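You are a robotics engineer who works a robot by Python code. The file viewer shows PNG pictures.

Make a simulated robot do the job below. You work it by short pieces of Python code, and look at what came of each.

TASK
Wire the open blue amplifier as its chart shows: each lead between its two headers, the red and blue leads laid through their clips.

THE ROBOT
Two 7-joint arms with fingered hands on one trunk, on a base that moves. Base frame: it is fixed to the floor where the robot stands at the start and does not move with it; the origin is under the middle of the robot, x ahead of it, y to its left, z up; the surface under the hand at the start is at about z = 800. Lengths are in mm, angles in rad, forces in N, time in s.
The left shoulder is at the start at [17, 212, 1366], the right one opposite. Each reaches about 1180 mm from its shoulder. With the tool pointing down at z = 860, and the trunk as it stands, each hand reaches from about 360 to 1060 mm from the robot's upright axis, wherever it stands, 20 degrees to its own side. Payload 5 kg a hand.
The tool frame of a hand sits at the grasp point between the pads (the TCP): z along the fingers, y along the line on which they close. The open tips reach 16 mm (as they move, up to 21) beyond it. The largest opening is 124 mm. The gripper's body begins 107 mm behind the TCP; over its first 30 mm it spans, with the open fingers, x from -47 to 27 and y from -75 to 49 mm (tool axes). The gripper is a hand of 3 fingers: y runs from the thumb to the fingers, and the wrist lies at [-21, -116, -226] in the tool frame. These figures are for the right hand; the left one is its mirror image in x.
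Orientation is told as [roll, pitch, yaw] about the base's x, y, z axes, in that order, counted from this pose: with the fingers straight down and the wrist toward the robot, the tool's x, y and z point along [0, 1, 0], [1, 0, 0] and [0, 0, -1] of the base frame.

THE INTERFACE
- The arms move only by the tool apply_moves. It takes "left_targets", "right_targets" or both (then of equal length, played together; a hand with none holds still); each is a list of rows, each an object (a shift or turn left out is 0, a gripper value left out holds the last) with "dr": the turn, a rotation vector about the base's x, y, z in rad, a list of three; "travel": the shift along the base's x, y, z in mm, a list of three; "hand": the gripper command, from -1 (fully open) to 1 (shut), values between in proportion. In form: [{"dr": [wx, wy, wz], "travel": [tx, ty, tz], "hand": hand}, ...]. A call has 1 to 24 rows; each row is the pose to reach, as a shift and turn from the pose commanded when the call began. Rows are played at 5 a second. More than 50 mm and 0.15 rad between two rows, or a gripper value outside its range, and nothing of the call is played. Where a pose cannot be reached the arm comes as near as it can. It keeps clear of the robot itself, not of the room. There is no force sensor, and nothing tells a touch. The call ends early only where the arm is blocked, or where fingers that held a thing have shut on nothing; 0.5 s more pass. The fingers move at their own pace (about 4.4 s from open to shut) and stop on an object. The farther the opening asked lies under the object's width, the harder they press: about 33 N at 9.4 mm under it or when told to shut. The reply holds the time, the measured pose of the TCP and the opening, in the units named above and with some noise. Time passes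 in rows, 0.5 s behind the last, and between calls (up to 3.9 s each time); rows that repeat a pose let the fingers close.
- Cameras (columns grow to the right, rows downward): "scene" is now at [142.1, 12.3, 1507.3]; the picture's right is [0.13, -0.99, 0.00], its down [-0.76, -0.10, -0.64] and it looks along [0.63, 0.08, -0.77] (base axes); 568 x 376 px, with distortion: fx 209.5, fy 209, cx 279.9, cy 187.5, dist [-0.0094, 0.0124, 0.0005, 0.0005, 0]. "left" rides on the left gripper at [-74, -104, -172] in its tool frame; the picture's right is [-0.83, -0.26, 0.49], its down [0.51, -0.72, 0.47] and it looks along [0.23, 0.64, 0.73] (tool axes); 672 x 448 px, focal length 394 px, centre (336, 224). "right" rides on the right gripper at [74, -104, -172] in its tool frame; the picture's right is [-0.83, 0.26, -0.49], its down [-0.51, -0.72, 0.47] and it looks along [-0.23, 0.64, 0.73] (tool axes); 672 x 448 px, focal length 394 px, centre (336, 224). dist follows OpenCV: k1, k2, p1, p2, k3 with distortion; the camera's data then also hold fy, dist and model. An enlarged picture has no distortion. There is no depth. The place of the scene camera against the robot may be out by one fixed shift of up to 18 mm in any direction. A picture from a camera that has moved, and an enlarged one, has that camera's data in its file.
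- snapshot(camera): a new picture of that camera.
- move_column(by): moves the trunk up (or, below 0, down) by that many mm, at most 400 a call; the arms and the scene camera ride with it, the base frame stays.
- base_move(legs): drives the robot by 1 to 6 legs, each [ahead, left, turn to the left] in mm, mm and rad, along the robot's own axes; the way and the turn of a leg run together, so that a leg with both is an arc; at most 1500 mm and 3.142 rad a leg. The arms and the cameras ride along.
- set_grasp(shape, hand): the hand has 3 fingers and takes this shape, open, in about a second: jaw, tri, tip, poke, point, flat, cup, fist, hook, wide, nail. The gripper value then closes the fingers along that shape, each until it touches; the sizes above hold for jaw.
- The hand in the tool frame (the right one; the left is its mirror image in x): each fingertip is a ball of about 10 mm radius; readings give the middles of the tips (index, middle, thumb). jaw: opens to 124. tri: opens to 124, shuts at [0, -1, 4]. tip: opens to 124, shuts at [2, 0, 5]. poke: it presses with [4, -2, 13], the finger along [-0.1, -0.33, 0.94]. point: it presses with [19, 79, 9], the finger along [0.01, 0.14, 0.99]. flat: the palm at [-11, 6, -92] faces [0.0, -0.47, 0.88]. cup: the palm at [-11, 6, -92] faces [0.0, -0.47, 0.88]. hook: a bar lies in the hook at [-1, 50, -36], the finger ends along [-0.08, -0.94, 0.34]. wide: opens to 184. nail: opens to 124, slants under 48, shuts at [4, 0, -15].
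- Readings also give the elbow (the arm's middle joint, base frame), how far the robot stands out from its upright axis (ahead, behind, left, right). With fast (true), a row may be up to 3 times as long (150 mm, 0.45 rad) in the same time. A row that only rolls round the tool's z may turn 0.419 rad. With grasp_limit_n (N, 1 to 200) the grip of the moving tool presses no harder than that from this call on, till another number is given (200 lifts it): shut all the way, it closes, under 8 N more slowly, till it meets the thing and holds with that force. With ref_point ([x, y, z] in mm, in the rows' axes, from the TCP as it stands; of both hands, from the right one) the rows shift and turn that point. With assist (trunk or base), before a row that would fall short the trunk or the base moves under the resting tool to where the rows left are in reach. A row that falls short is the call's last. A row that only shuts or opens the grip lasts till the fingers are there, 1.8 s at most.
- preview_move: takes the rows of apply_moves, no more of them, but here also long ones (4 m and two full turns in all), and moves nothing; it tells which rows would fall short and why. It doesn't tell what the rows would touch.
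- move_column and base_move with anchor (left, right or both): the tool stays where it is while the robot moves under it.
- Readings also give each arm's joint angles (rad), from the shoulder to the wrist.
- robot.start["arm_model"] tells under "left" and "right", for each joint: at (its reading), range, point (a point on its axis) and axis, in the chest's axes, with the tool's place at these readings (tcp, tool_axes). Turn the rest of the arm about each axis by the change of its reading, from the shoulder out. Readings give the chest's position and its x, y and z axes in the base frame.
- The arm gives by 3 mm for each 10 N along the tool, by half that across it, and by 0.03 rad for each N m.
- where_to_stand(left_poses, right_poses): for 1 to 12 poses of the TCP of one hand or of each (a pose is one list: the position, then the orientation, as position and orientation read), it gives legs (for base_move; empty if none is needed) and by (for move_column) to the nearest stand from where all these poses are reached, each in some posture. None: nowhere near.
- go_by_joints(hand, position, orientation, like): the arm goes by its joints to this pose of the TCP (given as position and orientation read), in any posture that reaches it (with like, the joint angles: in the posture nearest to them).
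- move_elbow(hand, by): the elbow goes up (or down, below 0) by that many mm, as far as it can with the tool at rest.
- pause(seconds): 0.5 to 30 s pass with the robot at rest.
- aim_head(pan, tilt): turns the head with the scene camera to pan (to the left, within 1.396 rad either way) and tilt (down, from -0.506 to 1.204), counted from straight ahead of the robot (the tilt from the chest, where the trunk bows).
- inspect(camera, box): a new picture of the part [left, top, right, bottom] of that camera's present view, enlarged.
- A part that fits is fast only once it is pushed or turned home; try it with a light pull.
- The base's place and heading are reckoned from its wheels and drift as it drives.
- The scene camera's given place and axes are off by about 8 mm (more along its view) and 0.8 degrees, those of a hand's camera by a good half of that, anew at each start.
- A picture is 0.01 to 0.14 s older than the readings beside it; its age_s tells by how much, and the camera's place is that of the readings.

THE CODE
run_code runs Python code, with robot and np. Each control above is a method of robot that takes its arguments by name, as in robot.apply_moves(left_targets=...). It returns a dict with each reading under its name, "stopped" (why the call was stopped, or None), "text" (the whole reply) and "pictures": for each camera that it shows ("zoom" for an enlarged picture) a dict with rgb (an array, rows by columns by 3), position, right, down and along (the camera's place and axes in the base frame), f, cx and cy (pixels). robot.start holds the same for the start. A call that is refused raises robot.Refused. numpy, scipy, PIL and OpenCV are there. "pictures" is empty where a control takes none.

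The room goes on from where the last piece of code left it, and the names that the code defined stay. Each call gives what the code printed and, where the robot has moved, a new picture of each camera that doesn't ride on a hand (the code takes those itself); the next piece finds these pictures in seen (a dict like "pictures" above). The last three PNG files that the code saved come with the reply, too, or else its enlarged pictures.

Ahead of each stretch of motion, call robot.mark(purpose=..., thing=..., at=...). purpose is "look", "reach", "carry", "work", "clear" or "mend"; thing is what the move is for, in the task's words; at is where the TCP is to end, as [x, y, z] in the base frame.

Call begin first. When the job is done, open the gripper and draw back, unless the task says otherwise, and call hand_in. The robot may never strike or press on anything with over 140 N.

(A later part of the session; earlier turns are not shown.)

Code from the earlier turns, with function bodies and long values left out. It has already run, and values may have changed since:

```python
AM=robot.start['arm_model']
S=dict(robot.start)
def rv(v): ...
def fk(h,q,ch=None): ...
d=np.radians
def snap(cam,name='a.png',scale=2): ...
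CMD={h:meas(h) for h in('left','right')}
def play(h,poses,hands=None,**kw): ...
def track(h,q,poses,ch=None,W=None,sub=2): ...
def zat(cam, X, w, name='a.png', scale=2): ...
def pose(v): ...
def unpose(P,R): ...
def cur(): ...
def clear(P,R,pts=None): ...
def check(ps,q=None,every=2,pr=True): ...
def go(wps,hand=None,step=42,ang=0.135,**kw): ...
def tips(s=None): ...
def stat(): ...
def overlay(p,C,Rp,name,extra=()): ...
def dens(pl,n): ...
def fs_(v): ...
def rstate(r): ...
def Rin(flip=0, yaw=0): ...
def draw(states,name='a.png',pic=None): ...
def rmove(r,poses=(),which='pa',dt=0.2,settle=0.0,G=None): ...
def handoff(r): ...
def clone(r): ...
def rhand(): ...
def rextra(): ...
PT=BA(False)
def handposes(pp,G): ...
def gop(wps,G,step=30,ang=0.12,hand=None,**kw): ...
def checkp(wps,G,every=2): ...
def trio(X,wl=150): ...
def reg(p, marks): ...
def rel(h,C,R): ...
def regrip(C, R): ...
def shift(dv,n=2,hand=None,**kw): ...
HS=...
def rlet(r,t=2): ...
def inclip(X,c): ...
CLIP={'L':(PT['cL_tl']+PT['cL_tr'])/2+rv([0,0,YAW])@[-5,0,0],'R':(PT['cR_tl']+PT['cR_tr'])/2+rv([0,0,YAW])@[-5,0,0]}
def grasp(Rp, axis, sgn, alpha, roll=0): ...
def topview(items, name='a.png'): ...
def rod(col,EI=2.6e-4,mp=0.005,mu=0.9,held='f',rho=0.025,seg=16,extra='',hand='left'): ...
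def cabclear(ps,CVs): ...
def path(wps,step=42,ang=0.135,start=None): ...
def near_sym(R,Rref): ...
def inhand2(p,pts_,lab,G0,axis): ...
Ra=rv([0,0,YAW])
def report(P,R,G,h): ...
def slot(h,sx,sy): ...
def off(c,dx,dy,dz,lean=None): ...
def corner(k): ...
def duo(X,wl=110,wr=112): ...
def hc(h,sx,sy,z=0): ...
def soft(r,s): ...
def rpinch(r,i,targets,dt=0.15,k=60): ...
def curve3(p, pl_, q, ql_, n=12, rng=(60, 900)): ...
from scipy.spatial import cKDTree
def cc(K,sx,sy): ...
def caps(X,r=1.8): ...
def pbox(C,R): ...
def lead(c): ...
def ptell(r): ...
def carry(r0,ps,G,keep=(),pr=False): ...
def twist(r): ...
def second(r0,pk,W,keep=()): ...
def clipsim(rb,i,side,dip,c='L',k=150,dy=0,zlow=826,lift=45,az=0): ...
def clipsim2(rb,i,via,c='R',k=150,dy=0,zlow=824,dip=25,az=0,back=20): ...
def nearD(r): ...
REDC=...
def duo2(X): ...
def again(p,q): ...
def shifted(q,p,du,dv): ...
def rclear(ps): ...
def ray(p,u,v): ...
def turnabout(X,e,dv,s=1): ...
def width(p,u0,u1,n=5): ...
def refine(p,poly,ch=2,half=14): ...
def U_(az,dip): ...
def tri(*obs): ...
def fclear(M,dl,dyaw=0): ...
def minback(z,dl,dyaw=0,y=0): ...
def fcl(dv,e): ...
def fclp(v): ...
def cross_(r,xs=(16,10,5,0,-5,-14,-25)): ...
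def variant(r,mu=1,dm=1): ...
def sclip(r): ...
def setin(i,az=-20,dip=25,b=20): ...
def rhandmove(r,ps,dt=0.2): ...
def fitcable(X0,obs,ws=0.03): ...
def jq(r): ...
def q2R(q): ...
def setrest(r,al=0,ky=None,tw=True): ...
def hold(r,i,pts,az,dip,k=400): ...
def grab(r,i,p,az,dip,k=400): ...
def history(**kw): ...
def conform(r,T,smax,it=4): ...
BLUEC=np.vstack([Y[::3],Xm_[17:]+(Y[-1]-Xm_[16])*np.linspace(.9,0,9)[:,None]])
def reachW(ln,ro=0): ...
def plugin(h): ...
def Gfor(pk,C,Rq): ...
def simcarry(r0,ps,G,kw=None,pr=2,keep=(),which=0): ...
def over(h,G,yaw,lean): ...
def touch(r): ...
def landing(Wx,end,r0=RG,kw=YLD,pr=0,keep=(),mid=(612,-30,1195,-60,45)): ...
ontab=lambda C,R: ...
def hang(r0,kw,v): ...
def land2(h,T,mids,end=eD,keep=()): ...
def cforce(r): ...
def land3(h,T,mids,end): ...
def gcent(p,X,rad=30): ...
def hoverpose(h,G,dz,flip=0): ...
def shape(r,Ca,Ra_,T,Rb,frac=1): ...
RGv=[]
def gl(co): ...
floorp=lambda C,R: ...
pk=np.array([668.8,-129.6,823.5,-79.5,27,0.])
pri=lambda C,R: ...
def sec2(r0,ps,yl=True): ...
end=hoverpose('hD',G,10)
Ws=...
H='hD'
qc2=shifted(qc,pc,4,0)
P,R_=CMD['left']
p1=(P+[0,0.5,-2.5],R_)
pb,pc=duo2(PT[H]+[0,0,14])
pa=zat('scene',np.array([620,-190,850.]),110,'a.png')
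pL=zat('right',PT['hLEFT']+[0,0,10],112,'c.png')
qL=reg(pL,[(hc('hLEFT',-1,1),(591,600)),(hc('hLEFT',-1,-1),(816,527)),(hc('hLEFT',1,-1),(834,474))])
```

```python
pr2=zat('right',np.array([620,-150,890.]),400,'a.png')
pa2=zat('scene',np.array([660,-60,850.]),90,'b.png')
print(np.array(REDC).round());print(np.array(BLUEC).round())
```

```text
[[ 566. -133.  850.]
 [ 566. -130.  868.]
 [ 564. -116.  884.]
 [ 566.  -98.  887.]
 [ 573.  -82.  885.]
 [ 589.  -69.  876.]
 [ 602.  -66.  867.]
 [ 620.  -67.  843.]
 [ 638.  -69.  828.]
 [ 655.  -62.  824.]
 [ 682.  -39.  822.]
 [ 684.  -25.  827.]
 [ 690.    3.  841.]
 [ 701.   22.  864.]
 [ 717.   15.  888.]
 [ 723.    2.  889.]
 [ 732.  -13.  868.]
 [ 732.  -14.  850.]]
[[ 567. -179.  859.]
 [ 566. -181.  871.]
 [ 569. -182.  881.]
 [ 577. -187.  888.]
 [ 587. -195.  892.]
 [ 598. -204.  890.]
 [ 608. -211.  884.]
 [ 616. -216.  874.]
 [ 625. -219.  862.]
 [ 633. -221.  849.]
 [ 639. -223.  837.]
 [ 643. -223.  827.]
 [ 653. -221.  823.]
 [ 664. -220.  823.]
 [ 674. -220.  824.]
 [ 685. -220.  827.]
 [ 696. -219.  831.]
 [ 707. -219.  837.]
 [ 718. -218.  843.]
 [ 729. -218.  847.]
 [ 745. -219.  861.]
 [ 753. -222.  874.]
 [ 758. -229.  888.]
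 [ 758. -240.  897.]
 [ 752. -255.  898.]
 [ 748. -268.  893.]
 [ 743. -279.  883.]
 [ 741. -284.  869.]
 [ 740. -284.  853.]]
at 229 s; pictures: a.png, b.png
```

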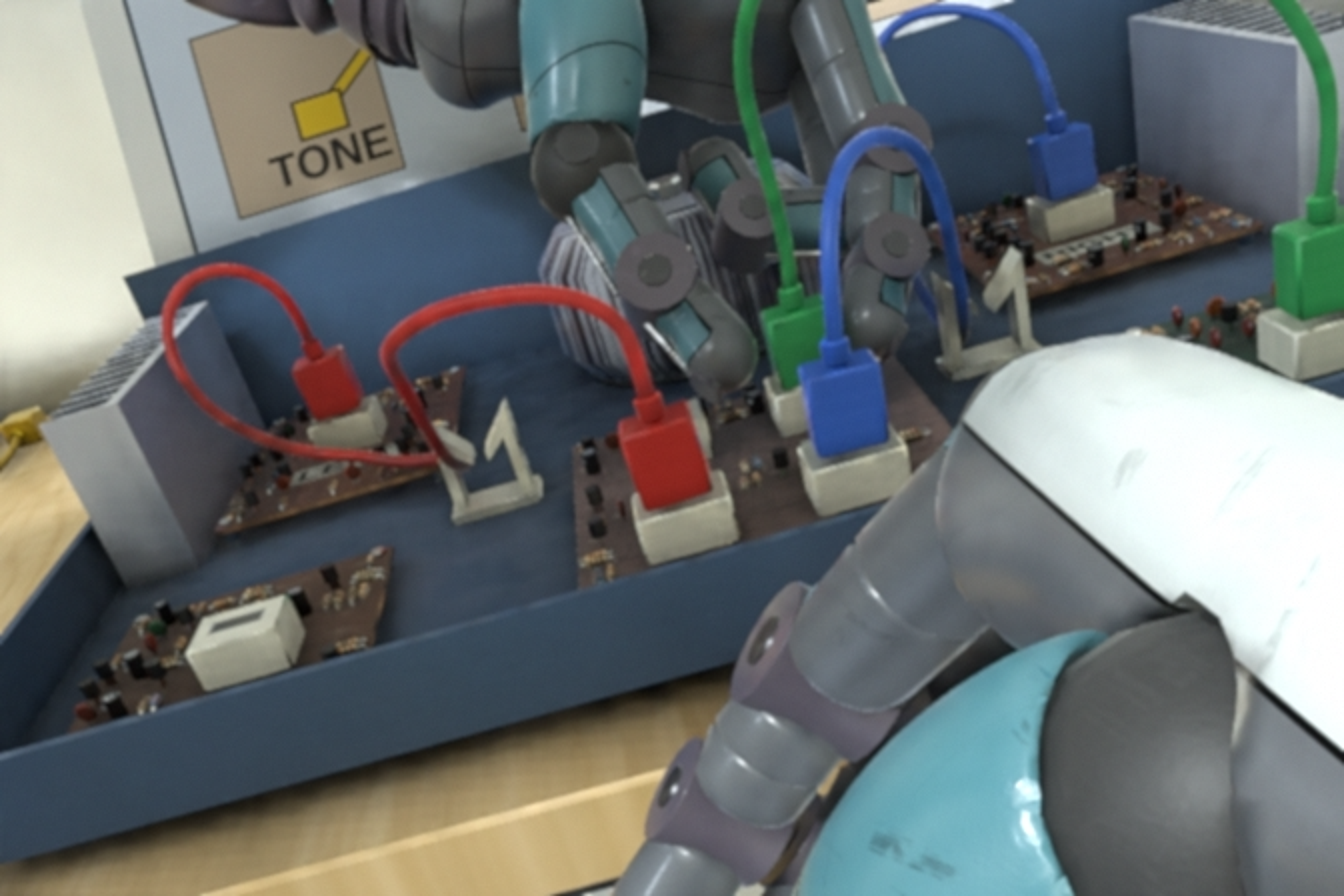

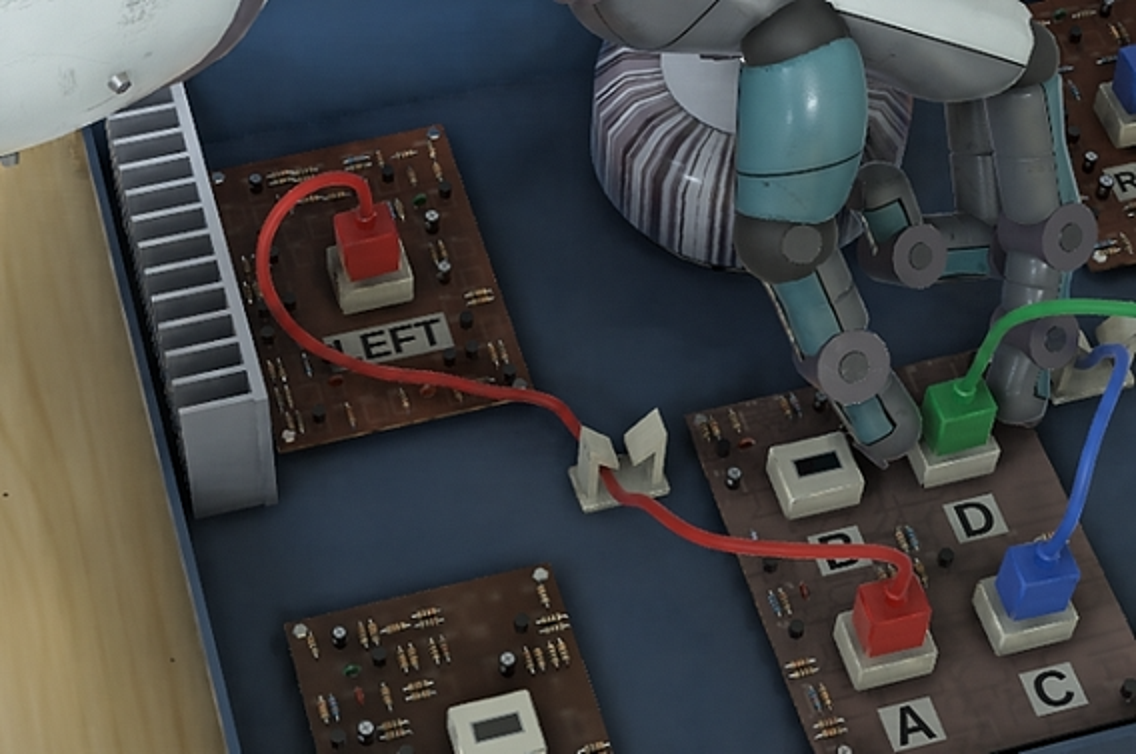

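```python
qa=reg(pa,[('hB',(402,423)),('hTONE',(139,640)),(hc('hECHO',-1,-1),(916,474))])
qa2=reg(pa2,[('hB',(818,463)),(hc('hC',-1,-1),(1077,622)),(hc('hLEFT',-1,-1),(413,279))])
qr2=reg(pr2,[('hTONE',(237,621)),(hc('hC',-1,1),(812,477)),(hc('hC',-1,-1),(906,446)),(hc('hECHO',-1,1),(1297,334)),(hc('hLEFT',1,-1),(376,396)),(hc('hRIGHT',-1,-1),(1113,193))])
r_,F,cf=sec2(RGv[2],path(Ws['direct']+[end],step=30,start=pk));X0=rstate(r_)[0]
Ua=[(531,347),(545,320),(565,303),(600,295),(650,295),(700,302),(750,314),(800,331),(850,351),(890,371),(915,388),(912,408)]
Ur=[(787,270),(775,210),(760,150),(745,90),(742,50),(750,5),(1288,3),(1312,45),(1326,90),(1327,140),(1324,185)]
X0[-1]=PT['hD']+[0,0,25]
GREENC=fitcable(np.vstack([X0[::2],X0[-1]]),[(qa,Ua),(qr2,Ur)])
print(GREENC[::5].round(),np.linalg.norm(np.diff(GREENC,axis=0),axis=1).sum())
REDC2=fitcable(REDC,[(qa2,[(903,575),(897,555),(860,550),(800,551),(740,547),(700,539),(665,518),(640,502),(615,492),(570,418),(545,399),(500,391),(440,380),(380,371),(330,355),(290,325),(266,280),(267,235),(290,200),(330,180),(358,187),(366,208)]),(qr2,[(645,385),(632,345),(600,310),(550,294),(490,297),(430,315),(395,340),(390,365),(415,410),(440,450),(410,461),(360,457),(300,449),(250,432),(200,400),(172,350),(172,305),(200,275),(235,270),(275,290),(305,330)])],ws=0.06)
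BLUEC2=fitcable(np.array(BLUEC)[::2],[(qa,[(598,485),(612,460),(628,410),(645,360),(650,335),(635,330),(678,70),(676,35),(660,5),(540,8)]),(qr2,[(833,330),(830,260),(833,190),(850,150),(885,134),(920,160),(945,220),(960,290),(1052,105),(1035,50),(1000,20),(950,9),(905,19),(888,38),(925,295)])],ws=0.08)
for a_,b_ in((REDC2,REDC),(BLUEC2,BLUEC)): print(cKDTree(dens(b_,400)).query(a_)[0].round().astype(int))
CVS=[REDC2,BLUEC2,GREENC]
def hmodel(o=4.7):
    def chain(P):
        P=np.array(P,float);return np.vstack([np.linspace(a,b,max(2,int(np.linalg.norm(b[:3]-a[:3])/6)+1)) for a,b in zip(P[:-1],P[1:])])
    h=HS.copy();h[0:5,1]+=o*np.array([1,1,.8,.4,0]);h[5:9,1]-=o*np.array([1,1,.6,.2])
    return np.vstack([chain(h[0:5]),chain(h[5:9]),chain([h[9]+[0,-2,10,0],h[10]+[0,0,12,0],h[11]+[0,0,8,0],h[12]+[0,4,2,0],h[13]]),chain(h[14:19]),h[19:]])
HO=hmodel()
def others(skip=None):
    X=[]
    for h in('hA','hB','hC','hD','hLEFT','hRIGHT','hECHO','hTONE'):
        if h==skip: continue
        X+=[PT[h]+Ra@np.array([x,y,-2.3]) for x in(-7.7,0,7.7) for y in(-9.7,0,9.7)]
        if h in FILLED: X+=[PT[h]+Ra@np.array([x,y,z]) for x in(-5,0,5) for y in(-7,0,7) for z in(4,11,18.5)]
    for c_ in CLIP.values(): X+=[c_+Ra@np.array([x,y,z]) for x in(-5,5) for y in(-13,-5,5,13) for z in(-15,-5,3)]
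    return np.array(X)
FILLED=['hA','hC','hD','hLEFT','hRIGHT','hECHO']
def obst(skip=None): return cKDTree(np.vstack([dens(c_,200) for c_ in CVS])),cKDTree(others(skip))
def clr(hp,T,Hm=None):
    Hm=HO if Hm is None else Hm;X=hp[0]+Hm[:,:3]@hp[1].T
    return [round(float((t.query(X)[0]-Hm[:,3]-2).min()),1) for t in T]
for h in('hECHO','hRIGHT','hC','hA','hLEFT'):
    T=obst(h);print(h)
    for yw in(1.7,-88.3,-178.3):
        for ro in (0,):
            o=[]
            for ln in(-50,-40,-30,-20,-10,0,10,20,30,40,50):
                hp=pose([*(PT[h]+[0,0,13]),yw,ln,ro]);a=clr(hp,T);o.append(f'{ln}:{a[0]:.0f}/{a[1]:.0f}/{clear(*hp)[0][0]}/{rclear([hp])[0]}')
            print('  ',yw,' '.join(o))
```

```text
scene reg [ 0.1  -0.11 -0.11  0.23  0.54  0.48] res [-0.29 -0.31 -0.16 -0.48  0.57  0.68]
scene reg [ 0.16 -0.27 -0.01  0.6   0.36 -0.65] res [-0.55  1.09  0.74 -1.3  -0.08  0.01]
right reg [ 0.41 -0.13 -1.1   1.01  0.74 -0.21] res [-0.6   0.96 -0.   -1.47  0.11  0.58  0.62  0.54 -0.24 -0.04  0.41 -0.92]
rms 0.08
[[ 568. -294.  875.]
 [ 569. -293.  883.]
 [ 562. -284.  897.]
 [ 557. -271.  913.]
 [ 558. -255.  927.]
 [ 564. -236.  938.]
 [ 574. -216.  943.]
 [ 587. -198.  940.]
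 [ 599. -181.  931.]
 [ 609. -173.  915.]
 [ 618. -173.  895.]
 [ 624. -175.  873.]] 245.35918807150566
rms 0.12
rms 0.27
[4 1 1 2 2 2 1 2 1 1 1 1 1 1 1 2 2 2 2 1 1 1 2 2 2 2 2 2 4 5 5 4 3 1 0 1 1
 1 1 0 1 1 1 1 1 1 2 3 3 1 1 2 1 2 2 2 1 1 1 0]
[ 1  2  1  1  1  2  3  3  3  2  1  0  1  1  1  1  1  1  0  0  0  1  3  3
  0  1  1  0  0  0  0  0  1  0  0  0  0  1  2  3  4  6  7  8  9 10 10  9
  8  9 10 10 10 10 10  9  7  6  4  4]
hECHO
   1.7 -50:-9/32/17/61 -40:-19/35/19/73 -30:-21/39/20/88 -20:-4/44/20/103 -10:-1/49/20/118 0:-8/55/5/126 10:-10/58/-24/132 20:-8/59/-51/137 30:-2/60/-73/139 40:4/60/-84/142 50:11/60/-115/144
   -88.3 -50:16/30/15/150 -40:19/41/21/150 -30:22/49/21/150 -20:17/56/21/150 -10:3/61/21/147 0:-12/63/22/126 10:-20/62/21/97 20:-9/62/21/67 30:-7/62/21/36 40:0/62/21/5 50:8/62/21/-25
   -178.3 -50:25/60/-89/145 -40:25/60/-114/144 -30:23/60/-87/142 -20:17/58/-52/138 -10:11/56/-14/134 0:5/53/20/129 10:-2/50/20/124 20:-8/46/20/120 30:-14/42/20/111 40:-26/36/19/103 50:-29/30/18/97
hRIGHT
   1.7 -50:-2/36/13/165 -40:-5/40/21/180 -30:-7/44/21/192 -20:-4/48/21/203 -10:-1/52/21/216 0:-6/55/10/230 10:-10/57/-19/242 20:-5/60/-46/254 30:2/62/-68/266 40:8/63/-84/277 50:13/63/-110/282
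   -88.3 -50:4/76/-31/298 -40:-4/76/-49/298 -30:-13/76/-9/298 -20:-8/76/6/298 -10:-2/76/7/283 0:-9/75/7/251 10:-5/71/6/218 20:2/66/4/185 30:-4/59/1/153 40:-2/48/-2/124 50:-5/26/-4/101
   -178.3 -50:14/64/-94/285 -40:14/63/-113/284 -30:14/63/-82/282 -20:14/61/-47/279 -10:14/60/-9/276 0:9/57/21/273 10:4/54/21/270 20:-1/50/21/266 30:-4/46/14/263 40:-2/41/1/257 50:-3/37/-14/252
hC
   1.7 -50:-9/-3/17/70 -40:-7/4/19/72 -30:-1/10/20/75 -20:3/13/20/77 -10:-7/14/20/79 0:-8/14/20/80 10:-11/14/20/82 20:-14/13/20/83 30:-14/13/20/84 40:-12/12/20/84 50:-12/12/3/84
   -88.3 -50:-8/-4/21/109 -40:-8/-4/21/110 -30:-11/-4/21/110 -20:-10/-4/21/110 -10:-11/-3/21/109 0:-8/-3/22/109 10:-8/-3/21/105 20:-9/-3/21/98 30:-2/-4/21/83 40:2/-4/21/62 50:3/-4/21/39
   -178.3 -50:-26/10/-25/88 -40:-23/10/1/87 -30:-19/11/20/86 -20:-12/11/20/85 -10:-10/12/20/84 0:-16/12/20/82 10:-11/12/20/80 20:-4/12/20/78 30:2/11/20/76 40:8/10/19/74 50:7/10/13/73
hA
   1.7 -50:-10/21/17/82 -40:-0/21/19/81 -30:-2/21/20/81 -20:-5/21/20/80 -10:-6/21/20/79 0:-11/21/20/79 10:-7/21/20/78 20:-6/21/20/77 30:-16/21/20/76 40:-24/16/20/75 50:-22/11/18/73
   -88.3 -50:-10/-3/21/109 -40:-10/-3/21/109 -30:-8/-2/21/108 -20:-8/-2/21/108 -10:-11/-2/21/108 0:-11/-2/21/108 10:-4/-2/21/106 20:-5/-2/21/98 30:-2/-3/21/83 40:4/-3/21/66 50:8/-3/21/48
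   -178.3 -50:-11/-3/19/75 -40:-25/4/20/76 -30:-22/10/20/77 -20:-11/17/20/78 -10:4/21/20/80 0:9/21/20/81 10:4/21/20/82 20:-2/21/20/83 30:-7/21/20/84 40:-11/21/19/85 50:-8/20/7/86
hLEFT
   1.7 -50:-4/64/-13/275 -40:2/64/-7/274 -30:3/63/0/273 -20:-1/61/7/264 -10:-5/59/16/249 0:-8/56/22/234 10:-8/53/21/220 20:-2/50/21/206 30:4/46/21/193 40:6/41/21/183 50:5/29/21/175
   -88.3 -50:13/76/-31/294 -40:13/76/-19/294 -30:13/76/2/293 -20:13/76/2/293 -10:12/76/2/293 0:6/74/2/291 10:-0/70/2/282 20:-6/64/2/266 30:-10/57/2/251 40:-10/47/2/232 50:-12/36/0/214
   -178.3 -50:12/40/-20/247 -40:12/43/-6/251 -30:12/46/7/257 -20:12/50/17/264 -10:12/54/21/268 0:10/59/22/270 10:4/61/21/273 20:-2/62/20/275 30:-9/63/13/276 40:-8/64/5/278 50:-4/64/0/278
at 229 s; pictures: none, as the robot has not moved
```

```python
print(np.array(AM['left']['range']).T)
q0=np.array(S['left_joint angles']);c=cur()
def reachq(v,q=q0,st=c):
    v=np.array(v,float);a=st+[0,0,110,0,0,0];ps=path([a,v+[0,0,110,0,0,0],v],start=st);qs=track('left',q,ps)
    err=max(np.linalg.norm(fk('left',q_)[0]-p[0]) for q_,p in zip(qs,ps));p,r,pts,_=fk('left',qs[-1])
    return qs[-1],round(err,1),pts[3].round(),clear(*ps[-1],pts)
for h,yw,ln in [('hECHO',-88,-35),('hRIGHT',-178,0),('hRIGHT',-178,10),('hRIGHT',-88,20),('hRIGHT',2,-10),('hC',-178,40),('hC',2,-20),('hC',-88,45),('hA',-178,0),('hA',-88,45),('hA',2,-38),('hLEFT',-178,-10),('hLEFT',-88,-12),('hLEFT',2,38)]:
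    print(h,yw,ln,*reachq([*(PT[h]+[0,0,13]),yw,ln,0]))
```

```text
[[-1.15 -0.4  -2.57  0.03 -2.86 -2.01 -3.  ]
 [ 2.97  2.57  2.57  2.51  2.86  2.01  3.  ]]
hECHO -88 -35 [ 1.29 -0.14 -1.7   1.    2.09 -0.93 -0.53] 0.0 [ 541.  209. 1154.] [(21, 'floor', 5), (33, 'table', 5)]
hRIGHT -178 0 [ 1.68 -0.4  -1.68  0.24  1.99 -1.41 -1.79] 281.4 [ 548.   92. 1333.] [(21, 'floor', 0), (23, 'sinkR', 12)]
hRIGHT -178 10 [ 1.51 -0.38 -1.45  0.23  1.84 -1.6  -2.38] 241.0 [ 542.   99. 1267.] [(21, 'floor', 0), (24, 'wallB', 7)]
hRIGHT -88 20 [ 1.6  -0.16 -2.07  1.22  1.08 -0.42  0.15] 0.0 [ 582.  206. 1278.] [(4, 'sinkR', 2), (21, 'floor', 0)]
hRIGHT 2 -10 [ 1.62 -0.28 -2.14  1.23  0.85 -1.01  2.04] 0.0 [ 568.  151. 1290.] [(21, 'floor', 5), (29, 'wallB', 2)]
hC -178 40 [ 1.2   0.19 -1.56  1.45  1.95 -1.12 -2.35] 0.0 [ 528.  366. 1117.] [(19, 'wallF', 1), (21, 'floor', 0)]
hC 2 -20 [ 1.28  0.13 -1.87  1.89  0.28 -1.39  2.15] 0.0 [ 545.  342. 1142.] [(20, 'wallF', 5), (21, 'floor', 5)]
hC -88 45 [ 1.54 -0.01 -2.21  1.91  0.   -1.11  0.85] 0.0 [ 585.  276. 1246.] [(21, 'floor', 0), (29, 'wallF', 6)]
hA -178 0 [ 1.38 -0.03 -1.73  1.27  1.89 -1.48 -1.84] 0.0 [ 565.  261. 1188.] [(20, 'wallF', 0), (21, 'floor', 0)]
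hA -88 45 [ 1.52  0.09 -2.2   1.99 -0.05 -1.12  0.81] 0.0 [ 583.  328. 1235.] [(21, 'floor', 0), (29, 'wallF', 6)]
hA 2 -38 [ 1.86  0.23 -2.26  1.35  1.65 -0.    1.06] 364.1 [ 594.  394. 1394.] [(20, 'wallF', 6), (21, 'floor', 5)]
hLEFT -178 -10 [ 1.43 -0.08 -1.76  0.8   1.88 -1.75 -2.16] 0.0 [ 571.  239. 1213.] [(21, 'floor', 5), (23, 'chart', 18)]
hLEFT -88 -12 [ 1.4   0.36 -1.69  1.33  1.92 -0.85 -0.75] 0.0 [ 553.  445. 1205.] [(2, 'sinkL', 6), (21, 'floor', 5)]
hLEFT 2 38 [ 1.71 -0.2  -2.3   1.4   1.05 -1.54  1.63] 0.0 [ 585.  192. 1326.] [(21, 'floor', 0), (29, 'wallB', 2)]
at 229 s; pictures: none, as the robot has not moved
```

```python
pa3=zat('scene',np.array([745,-255,865.]),50,'a.png')
pr3=zat('right',np.array([745,-255,865.]),150,'b.png')
pl3=snap('left','c.png')
```

```text
at 229 s; pictures: a.png, b.png, c.png
```

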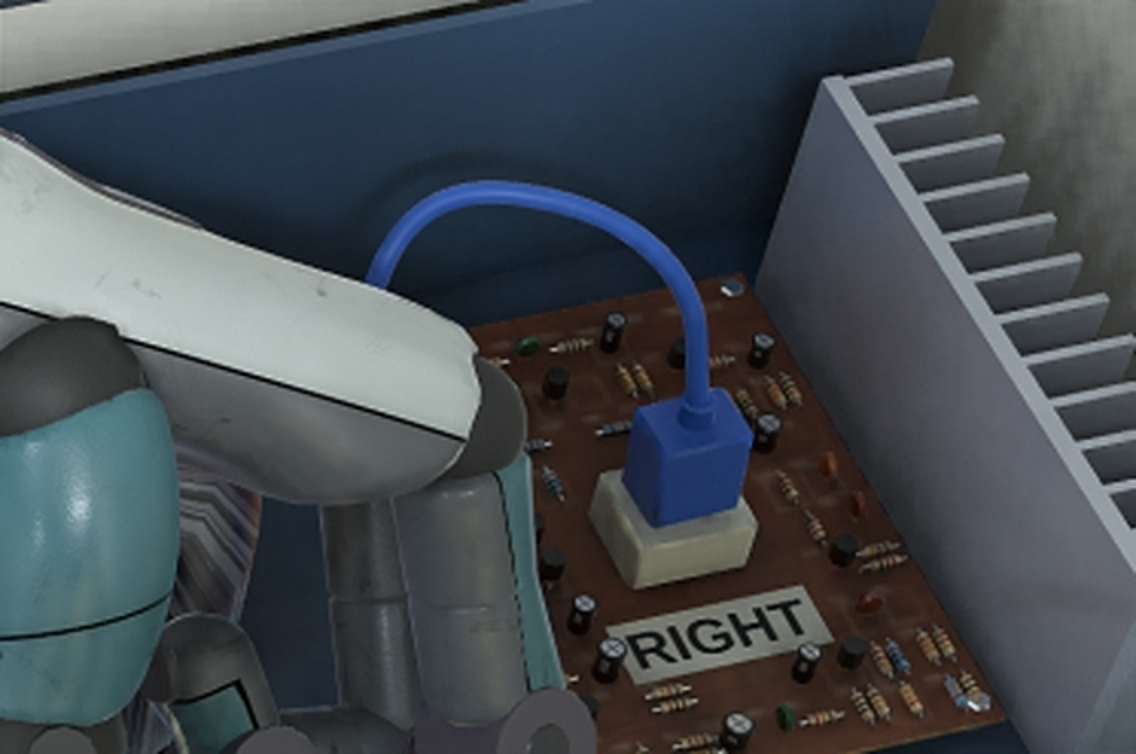

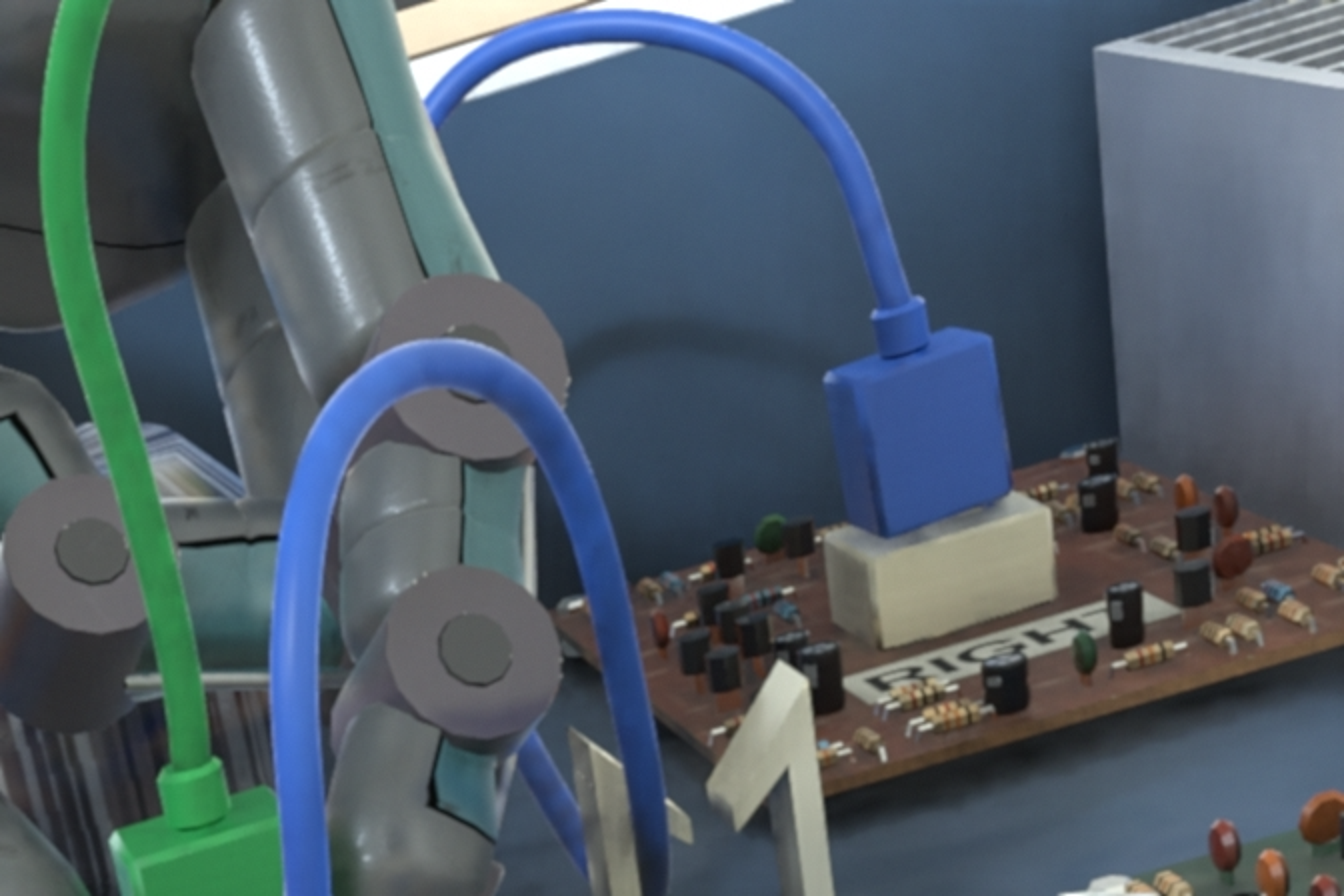

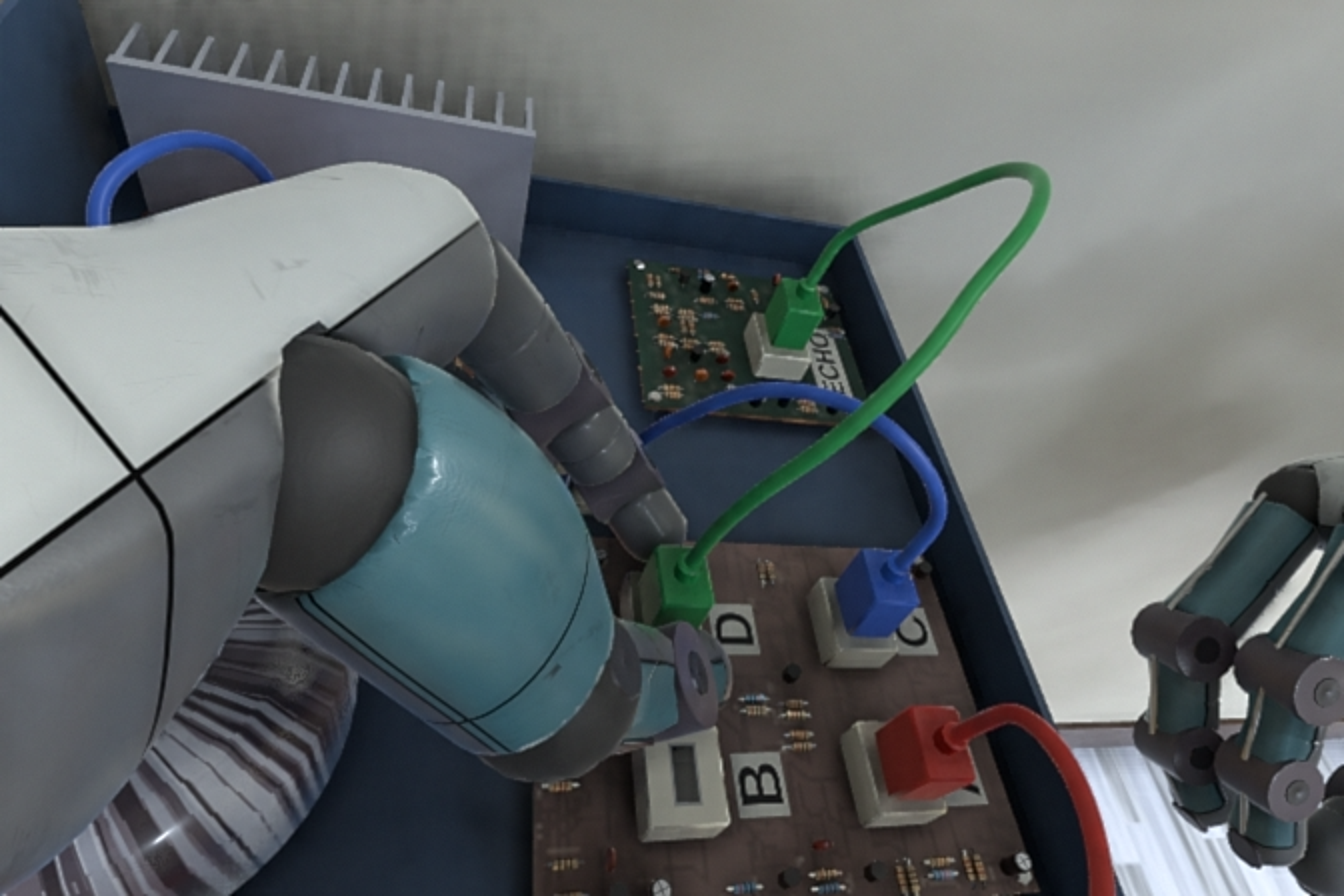

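```python
qa3=reg(pa3,[(hc('hRIGHT',-1,-1),(758,525)),(hc('hRIGHT',-1,1),(641,552)),(hc('hRIGHT',1,1),(600,473))])
qr3=reg(pr3,[(hc('hRIGHT',-1,-1),(1050,507)),(hc('hRIGHT',-1,1),(874,561)),(hc('hRIGHT',1,1),(822,535))])
ql3=reg(pl3,[('hB',(686,774)),(hc('hECHO',1,1),(759,352))])
BLUEC2=fitcable(np.array(BLUEC)[::2],[(qa,[(598,485),(612,460),(628,410),(645,360),(650,335),(635,330)]),(qr2,[(833,330),(830,260),(833,190),(850,150),(885,134),(920,160),(945,220),(960,290),(925,295)]),
 (qa3,[(697,390),(695,320),(672,268),(620,226),(560,202),(490,192),(435,203),(398,240),(378,280)]),(qr3,[(890,290),(865,205),(825,115),(770,65),(700,35),(630,26),(550,32),(490,57),(440,105)]),
 (ql3,[(98,215),(108,180),(145,152),(190,139),(235,150),(265,176),(655,430),(720,401),(790,390),(850,405),(905,445),(935,495),(925,540)])],ws=0.04)
print(BLUEC2[::3].round())
GREENC=fitcable(np.vstack([[PT['hECHO']+[0,0,24]],GREENC[5::6][:-1],[PT['hD']+[0,0,24]]]),[(qa,Ua),(qr2,Ur),(ql3,[(815,275),(840,240),(890,212),(950,190),(1010,170),(1040,185),(1025,230),(980,285),(930,350),(870,410),(810,458),(750,500),(705,545)])])
print(GREENC[::5].round(),np.linalg.norm(np.diff(GREENC,axis=0),axis=1).sum())
print('sink',tri((qa3,(828/2,78/2)),(qr3,(1096/2,48/2))),tri((qa3,(828/2,78/2)),(ql3,(108/2,60/2))))
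CVS=[REDC2,BLUEC2,GREENC]
```

```text
scene reg [ 0.25 -0.18 -0.06  0.52  0.79 -0.11] res [-0.06  0.3   0.42 -0.85 -0.22  0.45]
right reg [ 0.71 -0.32 -0.29  0.78  1.46  0.51] res [ 0.12  0.24 -1.33 -0.16  1.55 -0.22]
left reg [-0.55 -0.24  0.43 -0.04  0.3   0.98] res [-1.8  -0.92  2.12  1.14]
rms 0.2
[[ 567. -178.  860.]
 [ 567. -181.  877.]
 [ 577. -187.  890.]
 [ 591. -198.  894.]
 [ 605. -208.  887.]
 [ 619. -215.  873.]
 [ 630. -220.  856.]
 [ 639. -222.  838.]
 [ 653. -221.  824.]
 [ 672. -220.  823.]
 [ 691. -220.  829.]
 [ 709. -219.  837.]
 [ 728. -218.  846.]
 [ 747. -219.  856.]
 [ 761. -223.  872.]
 [ 769. -233.  890.]
 [ 765. -248.  895.]
 [ 758. -263.  893.]
 [ 751. -276.  883.]
 [ 744. -282.  867.]]
rms 0.29
[[ 570. -293.  857.]
 [ 566. -292.  881.]
 [ 560. -283.  897.]
 [ 551. -271.  917.]
 [ 551. -255.  933.]
 [ 561. -233.  943.]
 [ 572. -212.  948.]
 [ 586. -195.  942.]
 [ 599. -180.  930.]
 [ 610. -173.  913.]
 [ 618. -174.  893.]
 [ 624. -175.  872.]] 273.5907163874063
sink (array([ 812.19, -253.55,  889.76]), [5.14, 5.14]) (array([ 759.92, -219.81,  940.71]), [2.4, 2.4])
at 229 s; pictures: none, as the robot has not moved
```

```python
print('sink',tri((qa3,(828,78)),(qr3,(1096,48))),tri((qa3,(828,78)),(ql3,(108,60))))
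HO=hmodel(3.5)
def lim(hp,T,Hm=None):
    Hm=HO if Hm is None else Hm;X=hp[0]+Hm[:,:3]@hp[1].T;dd,j=T[0].query(X);i=(dd-Hm[:,3]).argmin();return Hm[i].round().astype(int).tolist(),T[0].data[j[i]].round().astype(int).tolist()
def posefor(h,base,ln,dy,dt,hz=13,dn=0):
    # pinch line along the plug's face normal, off by dy (about z) and dt (tilt)
    P,R=pose([*(PT[h]+[0,0,hz]),base+dy,ln,0]);X=PT[h]+[0,0,hz];ax=np.cross(R[:,1],[0,0,1]);Q=rv(ax*d(dt));return X+ax*dn+Q@(P-X),Q@R
BEST={}
for h,base,lns in [('hRIGHT',-88.3,range(5,56,5)),('hRIGHT',-88.3,range(-25,5,5)),('hRIGHT',1.7,range(-45,6,5)),('hC',-178.3,range(25,56,5)),('hC',-88.3,range(25,56,5)),('hA',-178.3,range(-15,20,5)),('hA',-88.3,range(25,56,5)),('hLEFT',-178.3,range(-20,10,5)),('hLEFT',-88.3,range(-30,5,5))]:
    T=obst(h);o=[]
    for ln in lns:
        for dy in(-7,0,7):
            for dt in(-6,0,6):
                hp=posefor(h,base,ln,dy,dt);a=clr(hp,T);b=clear(*hp)[0];o.append((min(a[0],a[1]+3,b[0]+3)-.15*(abs(dy)+abs(dt)),ln,dy,dt,a,b,lim(hp,T)))
    o.sort(key=lambda t:-t[0]);print(h,base)
    for t in o[:3]: print('   ',t[1:])
```

```text
sink (array([ 802.2 , -330.55,  869.72]), [0.63, 0.63]) (array([ 802.73, -331.69,  868.91]), [0.19, 0.19])
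hRIGHT -88.3
    (40, 0, 6, [5.8, 44.1], (3, 'sinkR', 2), ([-74, -104, -172, 24], [594, -186, 936]))
    (45, -7, 6, [6.3, 31.7], (5, 'sinkR', 2), ([-74, -104, -172, 24], [573, -185, 887]))
    (25, 0, 0, [3.3, 62.7], (2, 'sinkR', 2), ([14, -6, -38, 10], [750, -277, 880]))
hRIGHT -88.3
    (-15, 7, 0, [1.3, 74.0], (7, 'sinkR', 2), ([14, -6, -45, 10], [754, -270, 888]))
    (-10, 0, 0, [-0.3, 76.6], (7, 'sinkR', 2), ([14, -6, -38, 10], [752, -274, 885]))
    (-15, 7, -6, [0.6, 74.2], (1, 'sinkR', 2), ([0, -45, -52, 14], [765, -249, 895]))
hRIGHT 1.7
    (-45, -7, -6, [6.5, 45.8], (15, 'wallB', 13), ([16, 36, -68, 12], [767, -229, 884]))
    (-20, -7, -6, [5.6, 52.4], (19, 'floor', 0), ([13, -5, -58, 10], [760, -258, 894]))
    (-40, -7, -6, [5.1, 47.4], (18, 'wallB', 13), ([16, 36, -68, 12], [768, -231, 887]))
hC -178.3
    (45, 0, 0, [11.1, 11.2], (18, 'wallF', 1), ([15, 6, -37, 10], [566, -180, 875]))
    (45, 0, -6, [11.5, 14.1], (16, 'wallF', 1), ([14, 0, -37, 10], [566, -180, 875]))
    (45, 0, 6, [10.7, 8.1], (20, 'floor', 5), ([15, 6, -37, 10], [566, -180, 877]))
hC -88.3
    (55, 7, -6, [9.0, 0.6], (19, 'floor', 0), ([0, -29, -8, 11], [564, -132, 856]))
    (55, 7, 0, [8.6, -0.3], (21, 'floor', 0), ([0, -29, -8, 11], [563, -131, 852]))
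    (40, 7, -6, [3.6, 0.5], (19, 'floor', 0), ([14, 0, -37, 10], [567, -181, 878]))
hA -178.3
    (-5, 0, -6, [11.1, 23.2], (19, 'wallF', 1), ([-1, 22, 4, 10], [563, -131, 852]))
    (-5, 0, 0, [10.1, 21.9], (20, 'wallF', 0), ([-1, 22, 4, 10], [563, -131, 852]))
    (-5, 7, -6, [11.4, 23.2], (19, 'wallF', 1), ([-1, 22, 4, 10], [563, -131, 852]))
hA -88.3
    (55, -7, 0, [10.4, 0.6], (21, 'floor', 0), ([0, -22, 4, 10], [563, -131, 852]))
    (50, -7, 0, [9.4, 0.4], (21, 'floor', 0), ([14, -6, -38, 10], [565, -124, 881]))
    (55, -7, 6, [11.4, 1.2], (20, 'floor', 5), ([0, -22, 4, 10], [563, -131, 852]))
hLEFT -178.3
    (-20, 0, 0, [10.8, 50.2], (17, 'chart', 18), ([-1, 22, 4, 10], [732, -14, 850]))
    (-15, 0, 0, [10.8, 52.3], (20, 'chart', 18), ([-1, 22, 4, 10], [732, -14, 850]))
    (-10, 0, 0, [10.8, 54.5], (21, 'floor', 5), ([-1, 22, 4, 10], [732, -14, 850]))
hLEFT -88.3
    (-20, 0, -6, [10.8, 75.9], (5, 'sinkL', 6), ([0, -22, 4, 10], [732, -14, 850]))
    (-15, 0, -6, [10.8, 75.9], (5, 'sinkL', 6), ([0, -22, 4, 10], [732, -14, 850]))
    (-10, 0, -6, [9.6, 75.6], (5, 'sinkL', 6), ([0, -39, -33, 13], [717, 13, 889]))
at 229 s; pictures: none, as the robot has not moved
```

```python
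def vfor(*a,**k): return unpose(*posefor(*a,**k))
def back(v,s,dv=(0,0,0),dl=0):
    w=np.array(v,float);w[:3]+=-pose(v)[1][:,2]*s+np.array(dv);w[4]+=dl;return w
def audit(W,skip=(),start=None,q=None,step=42,Hm=None):
    ps=path(W,step=step,start=start);fine=path(W,step=7,ang=.04,start=start)
    X=[]
    for h in('hA','hB','hC','hD','hLEFT','hRIGHT','hECHO','hTONE'):
        X+=[PT[h]+Ra@np.array([x,y,-2.3]) for x in(-7.7,0,7.7) for y in(-9.7,0,9.7)]
        if h in FILLED: X+=[PT[h]+Ra@np.array([x,y,z]) for x in(-5,0,5) for y in(-7,0,7) for z in(4,11,18.5)]
    for c_ in CLIP.values(): X+=[c_+Ra@np.array([x,y,z]) for x in(-5,5) for y in(-13,-5,5,13) for z in(-15,-5,3)]
    T=[cKDTree(dens(c_,200)) for c_ in CVS]+[cKDTree(np.array(X))]
    A=np.array([clr(p,T,Hm)+[clear(*p)[0][0]] for p in fine])
    for n,a in zip((['red','blue','green','yellow'][:len(CVS)])+['parts','boxes'],A.T): print(n,a.min(),'at',int(a.argmin()),'/',len(a),a[::max(1,len(a)//22)].round().astype(int).tolist())
    print('right hand',min(rclear(fine)),'rows',len(ps));return check(ps,q=q,every=3)
c=cur()
vE=vfor('hECHO',-88.3,-35,2,0,hz=12.5,dn=0);print(vE)
WE=[back(c,25,(0,0,6)),[662,-200,895,-80,-38,4],[645,-270,900,-85,-35,0],back(vE,35,(0,1,0)),vE]
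qE=audit(WE)
```

```text
[ 570.6  -294.78  842.06  -86.3   -35.     -0.  ]
red 57.0 at 0 / 37 [57, 60, 63, 67, 70, 74, 78, 82, 86, 91, 95, 98, 101, 104, 108, 111, 114, 118, 121, 125, 128, 131, 131, 130, 129, 127, 125, 124, 122, 120, 119, 117, 115, 113, 111, 109, 106]
blue 11.7 at 0 / 37 [12, 14, 17, 20, 22, 25, 27, 30, 32, 35, 38, 39, 41, 39, 36, 34, 33, 32, 32, 33, 35, 37, 37, 37, 37, 36, 34, 33, 32, 31, 30, 30, 28, 26, 24, 22, 20]
green 10.7 at 34 / 37 [12, 12, 14, 17, 20, 21, 22, 24, 25, 27, 28, 30, 31, 33, 36, 40, 44, 48, 52, 55, 59, 61, 63, 61, 55, 49, 44, 38, 33, 28, 23, 19, 16, 13, 11, 11, 14]
parts 2.8 at 0 / 37 [3, 4, 7, 12, 18, 21, 24, 28, 32, 36, 39, 40, 41, 42, 42, 43, 43, 43, 44, 44, 44, 44, 44, 43, 43, 43, 44, 42, 36, 30, 24, 18, 13, 8, 5, 4, 4]
boxes 13.0 at 3 / 37 [17, 18, 15, 13, 14, 17, 22, 28, 34, 41, 46, 49, 51, 52, 54, 55, 57, 59, 60, 56, 52, 49, 47, 46, 46, 44, 42, 40, 39, 39, 40, 41, 42, 38, 32, 26, 20]
right hand 150 rows 7
2 [ 658 -230  898  -83  -36    2] [ 1.38 -0.04 -1.64  0.99  2.16 -1.03 -0.52] [ 565  255 1191] err 0.0 [(55, 'trafo', 6), (74, 'chart', 18)]
5 [ 591 -292  871  -86  -35    0] [ 1.33 -0.12 -1.68  1.02  2.11 -0.94 -0.49] [ 551  217 1172] err 0.0 [(40, 'sinkR', 12), (50, 'floor', 5)]
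6 [ 571 -295  842  -86  -35    0] [ 1.29 -0.13 -1.71  1.03  2.09 -0.9  -0.5 ] [ 542  216 1155] err 0.0 [(20, 'floor', 5), (33, 'table', 5)]
at 229 s; pictures: none, as the robot has not moved
```

```python
WE[-1]=vE+[0.5,0.5,-0.5,0,0,0]
robot.mark(purpose='reach',thing='green plug in the ECHO header, not yet fully home',at=[float(v) for v in pose(WE[-1])[0]])
n=len(path(WE,step=34))
go(WE,hand=[None]*2+[0.58]*(n-2),step=34)
H='hECHO'
pb,pc=duo2(PT[H]+[0,0,14])
print((tips()-PT[H]-[0,0,10])@Ra)
```

```text
t 230.9 None cmd [ 571.1  -294.28  841.56  -86.3   -35.     -0.  ] meas [ 571.49 -294.32  844.2   -86.19  -35.24    0.07] w 25.4 tips [[-2.5, 23.1, 5.2], [12.4, -3.9, -57.9], [0.5, -24.1, 5.2]] q [1.265, -0.124, -1.653, 1.025, 2.025, -0.93, -0.478] elb [535.9, 215.4, 1144.3]
[[  0.1  -22.71   4.92]
 [ 47.68   5.96  47.88]
 [  0.86  24.55   3.23]]
at 231 s; pictures: scene, b.png, c.png
```

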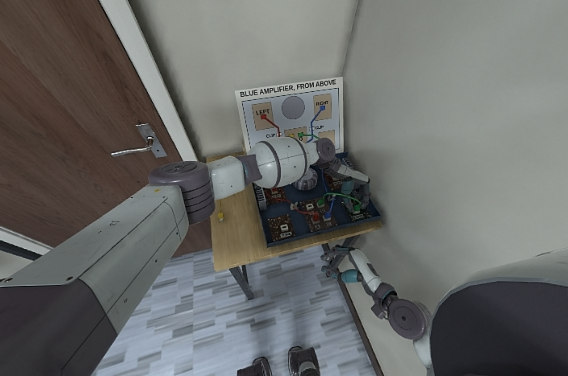

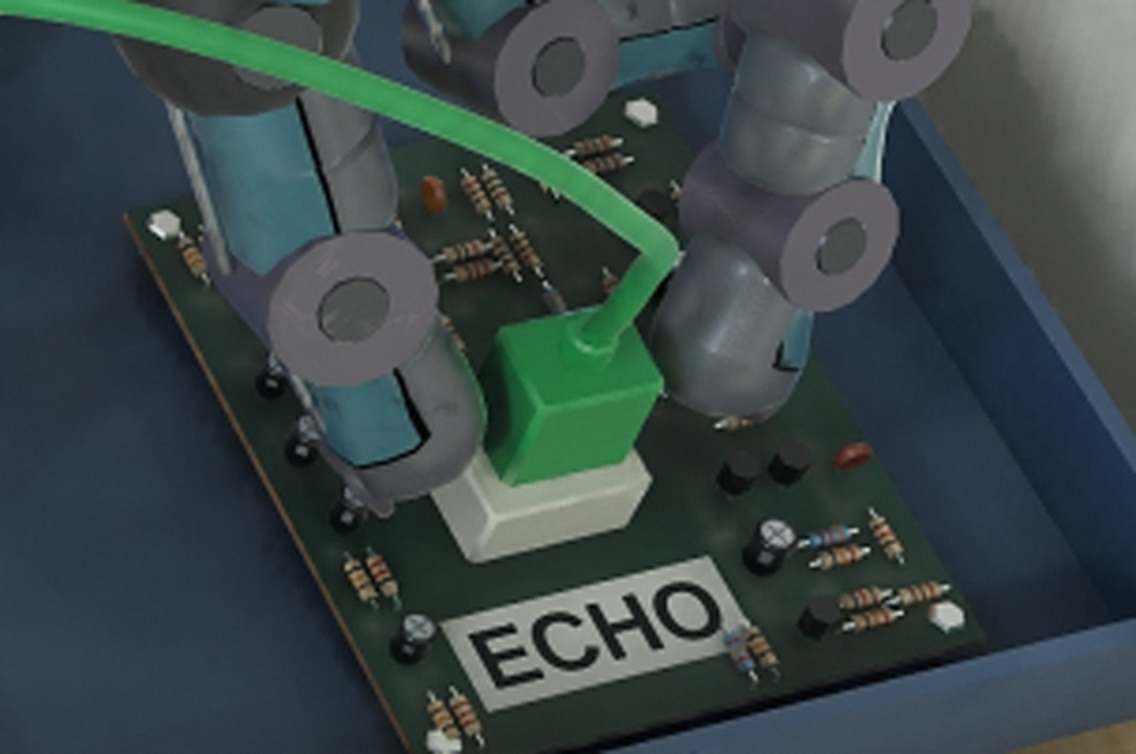

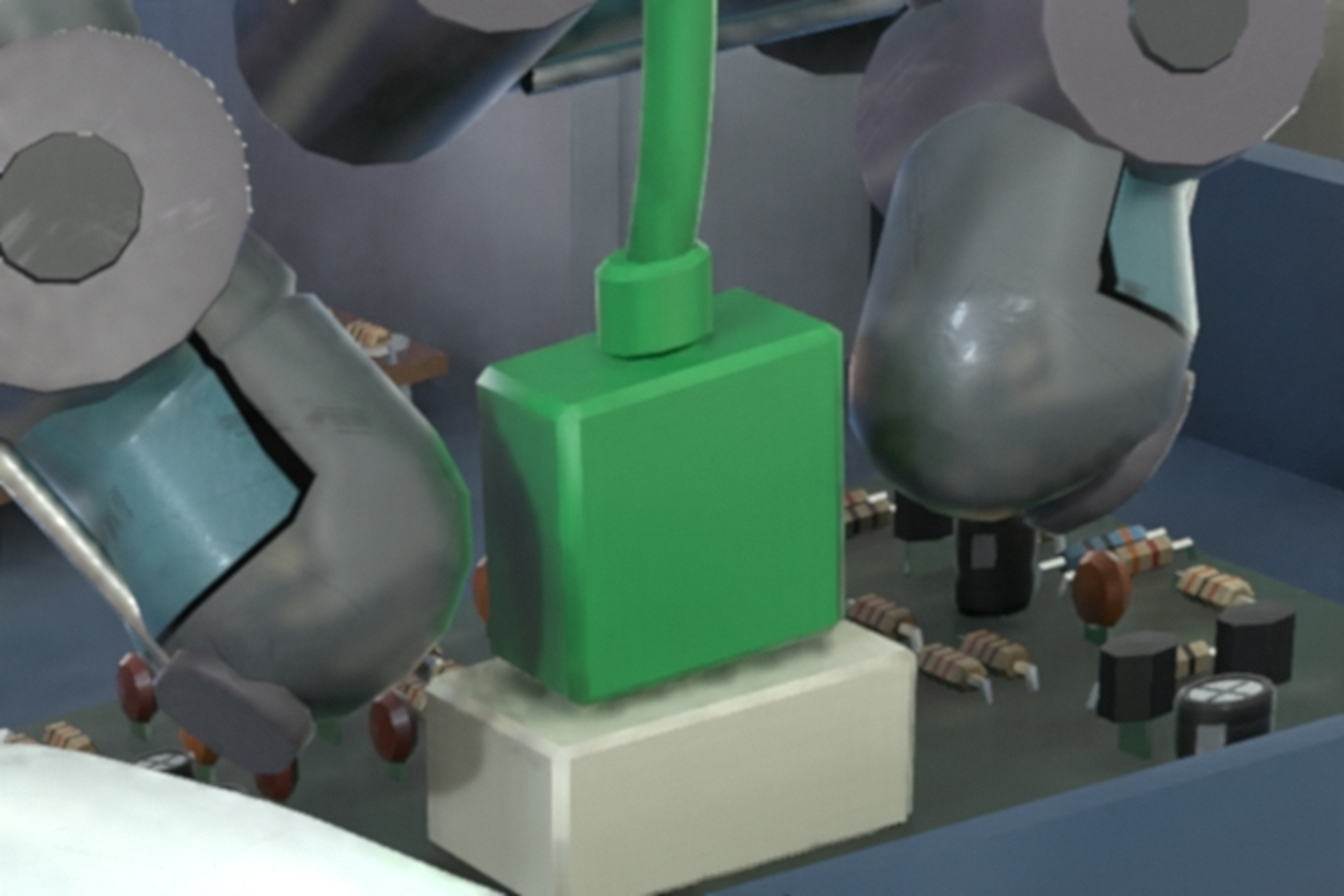

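```python
def presshome(thing,dz=7.5,dv=(0,0)):
    P,R_=CMD['left'];D_=np.array([dv[0],dv[1],-dz])
    robot.mark(purpose='work',thing='press home the '+thing,at=[float(v) for v in P+D_])
    play('left',[(P,R_)]+[(P+D_*s,R_) for s in(1/3,2/3,1)],[1,None,None,None]);stat()
presshome('green plug in the ECHO header',7.5,(-0.8,0))
pb,pc=duo2(PT[H]+[0,0,14])
```

```text
t 232.8 None cmd [ 570.3  -294.28  834.06  -86.3   -35.     -0.  ] meas [ 570.59 -294.43  839.91  -86.02  -35.35    0.07] w 11.3 tips [[-3.1, 14.6, 4.8], [11.5, -3.7, -70.8], [0.7, -15.8, 3.7]] q [1.257, -0.127, -1.648, 1.014, 2.025, -0.934, -0.485] elb [535.2, 211.9, 1141.9]
at 233 s; pictures: scene, b.png, c.png
```

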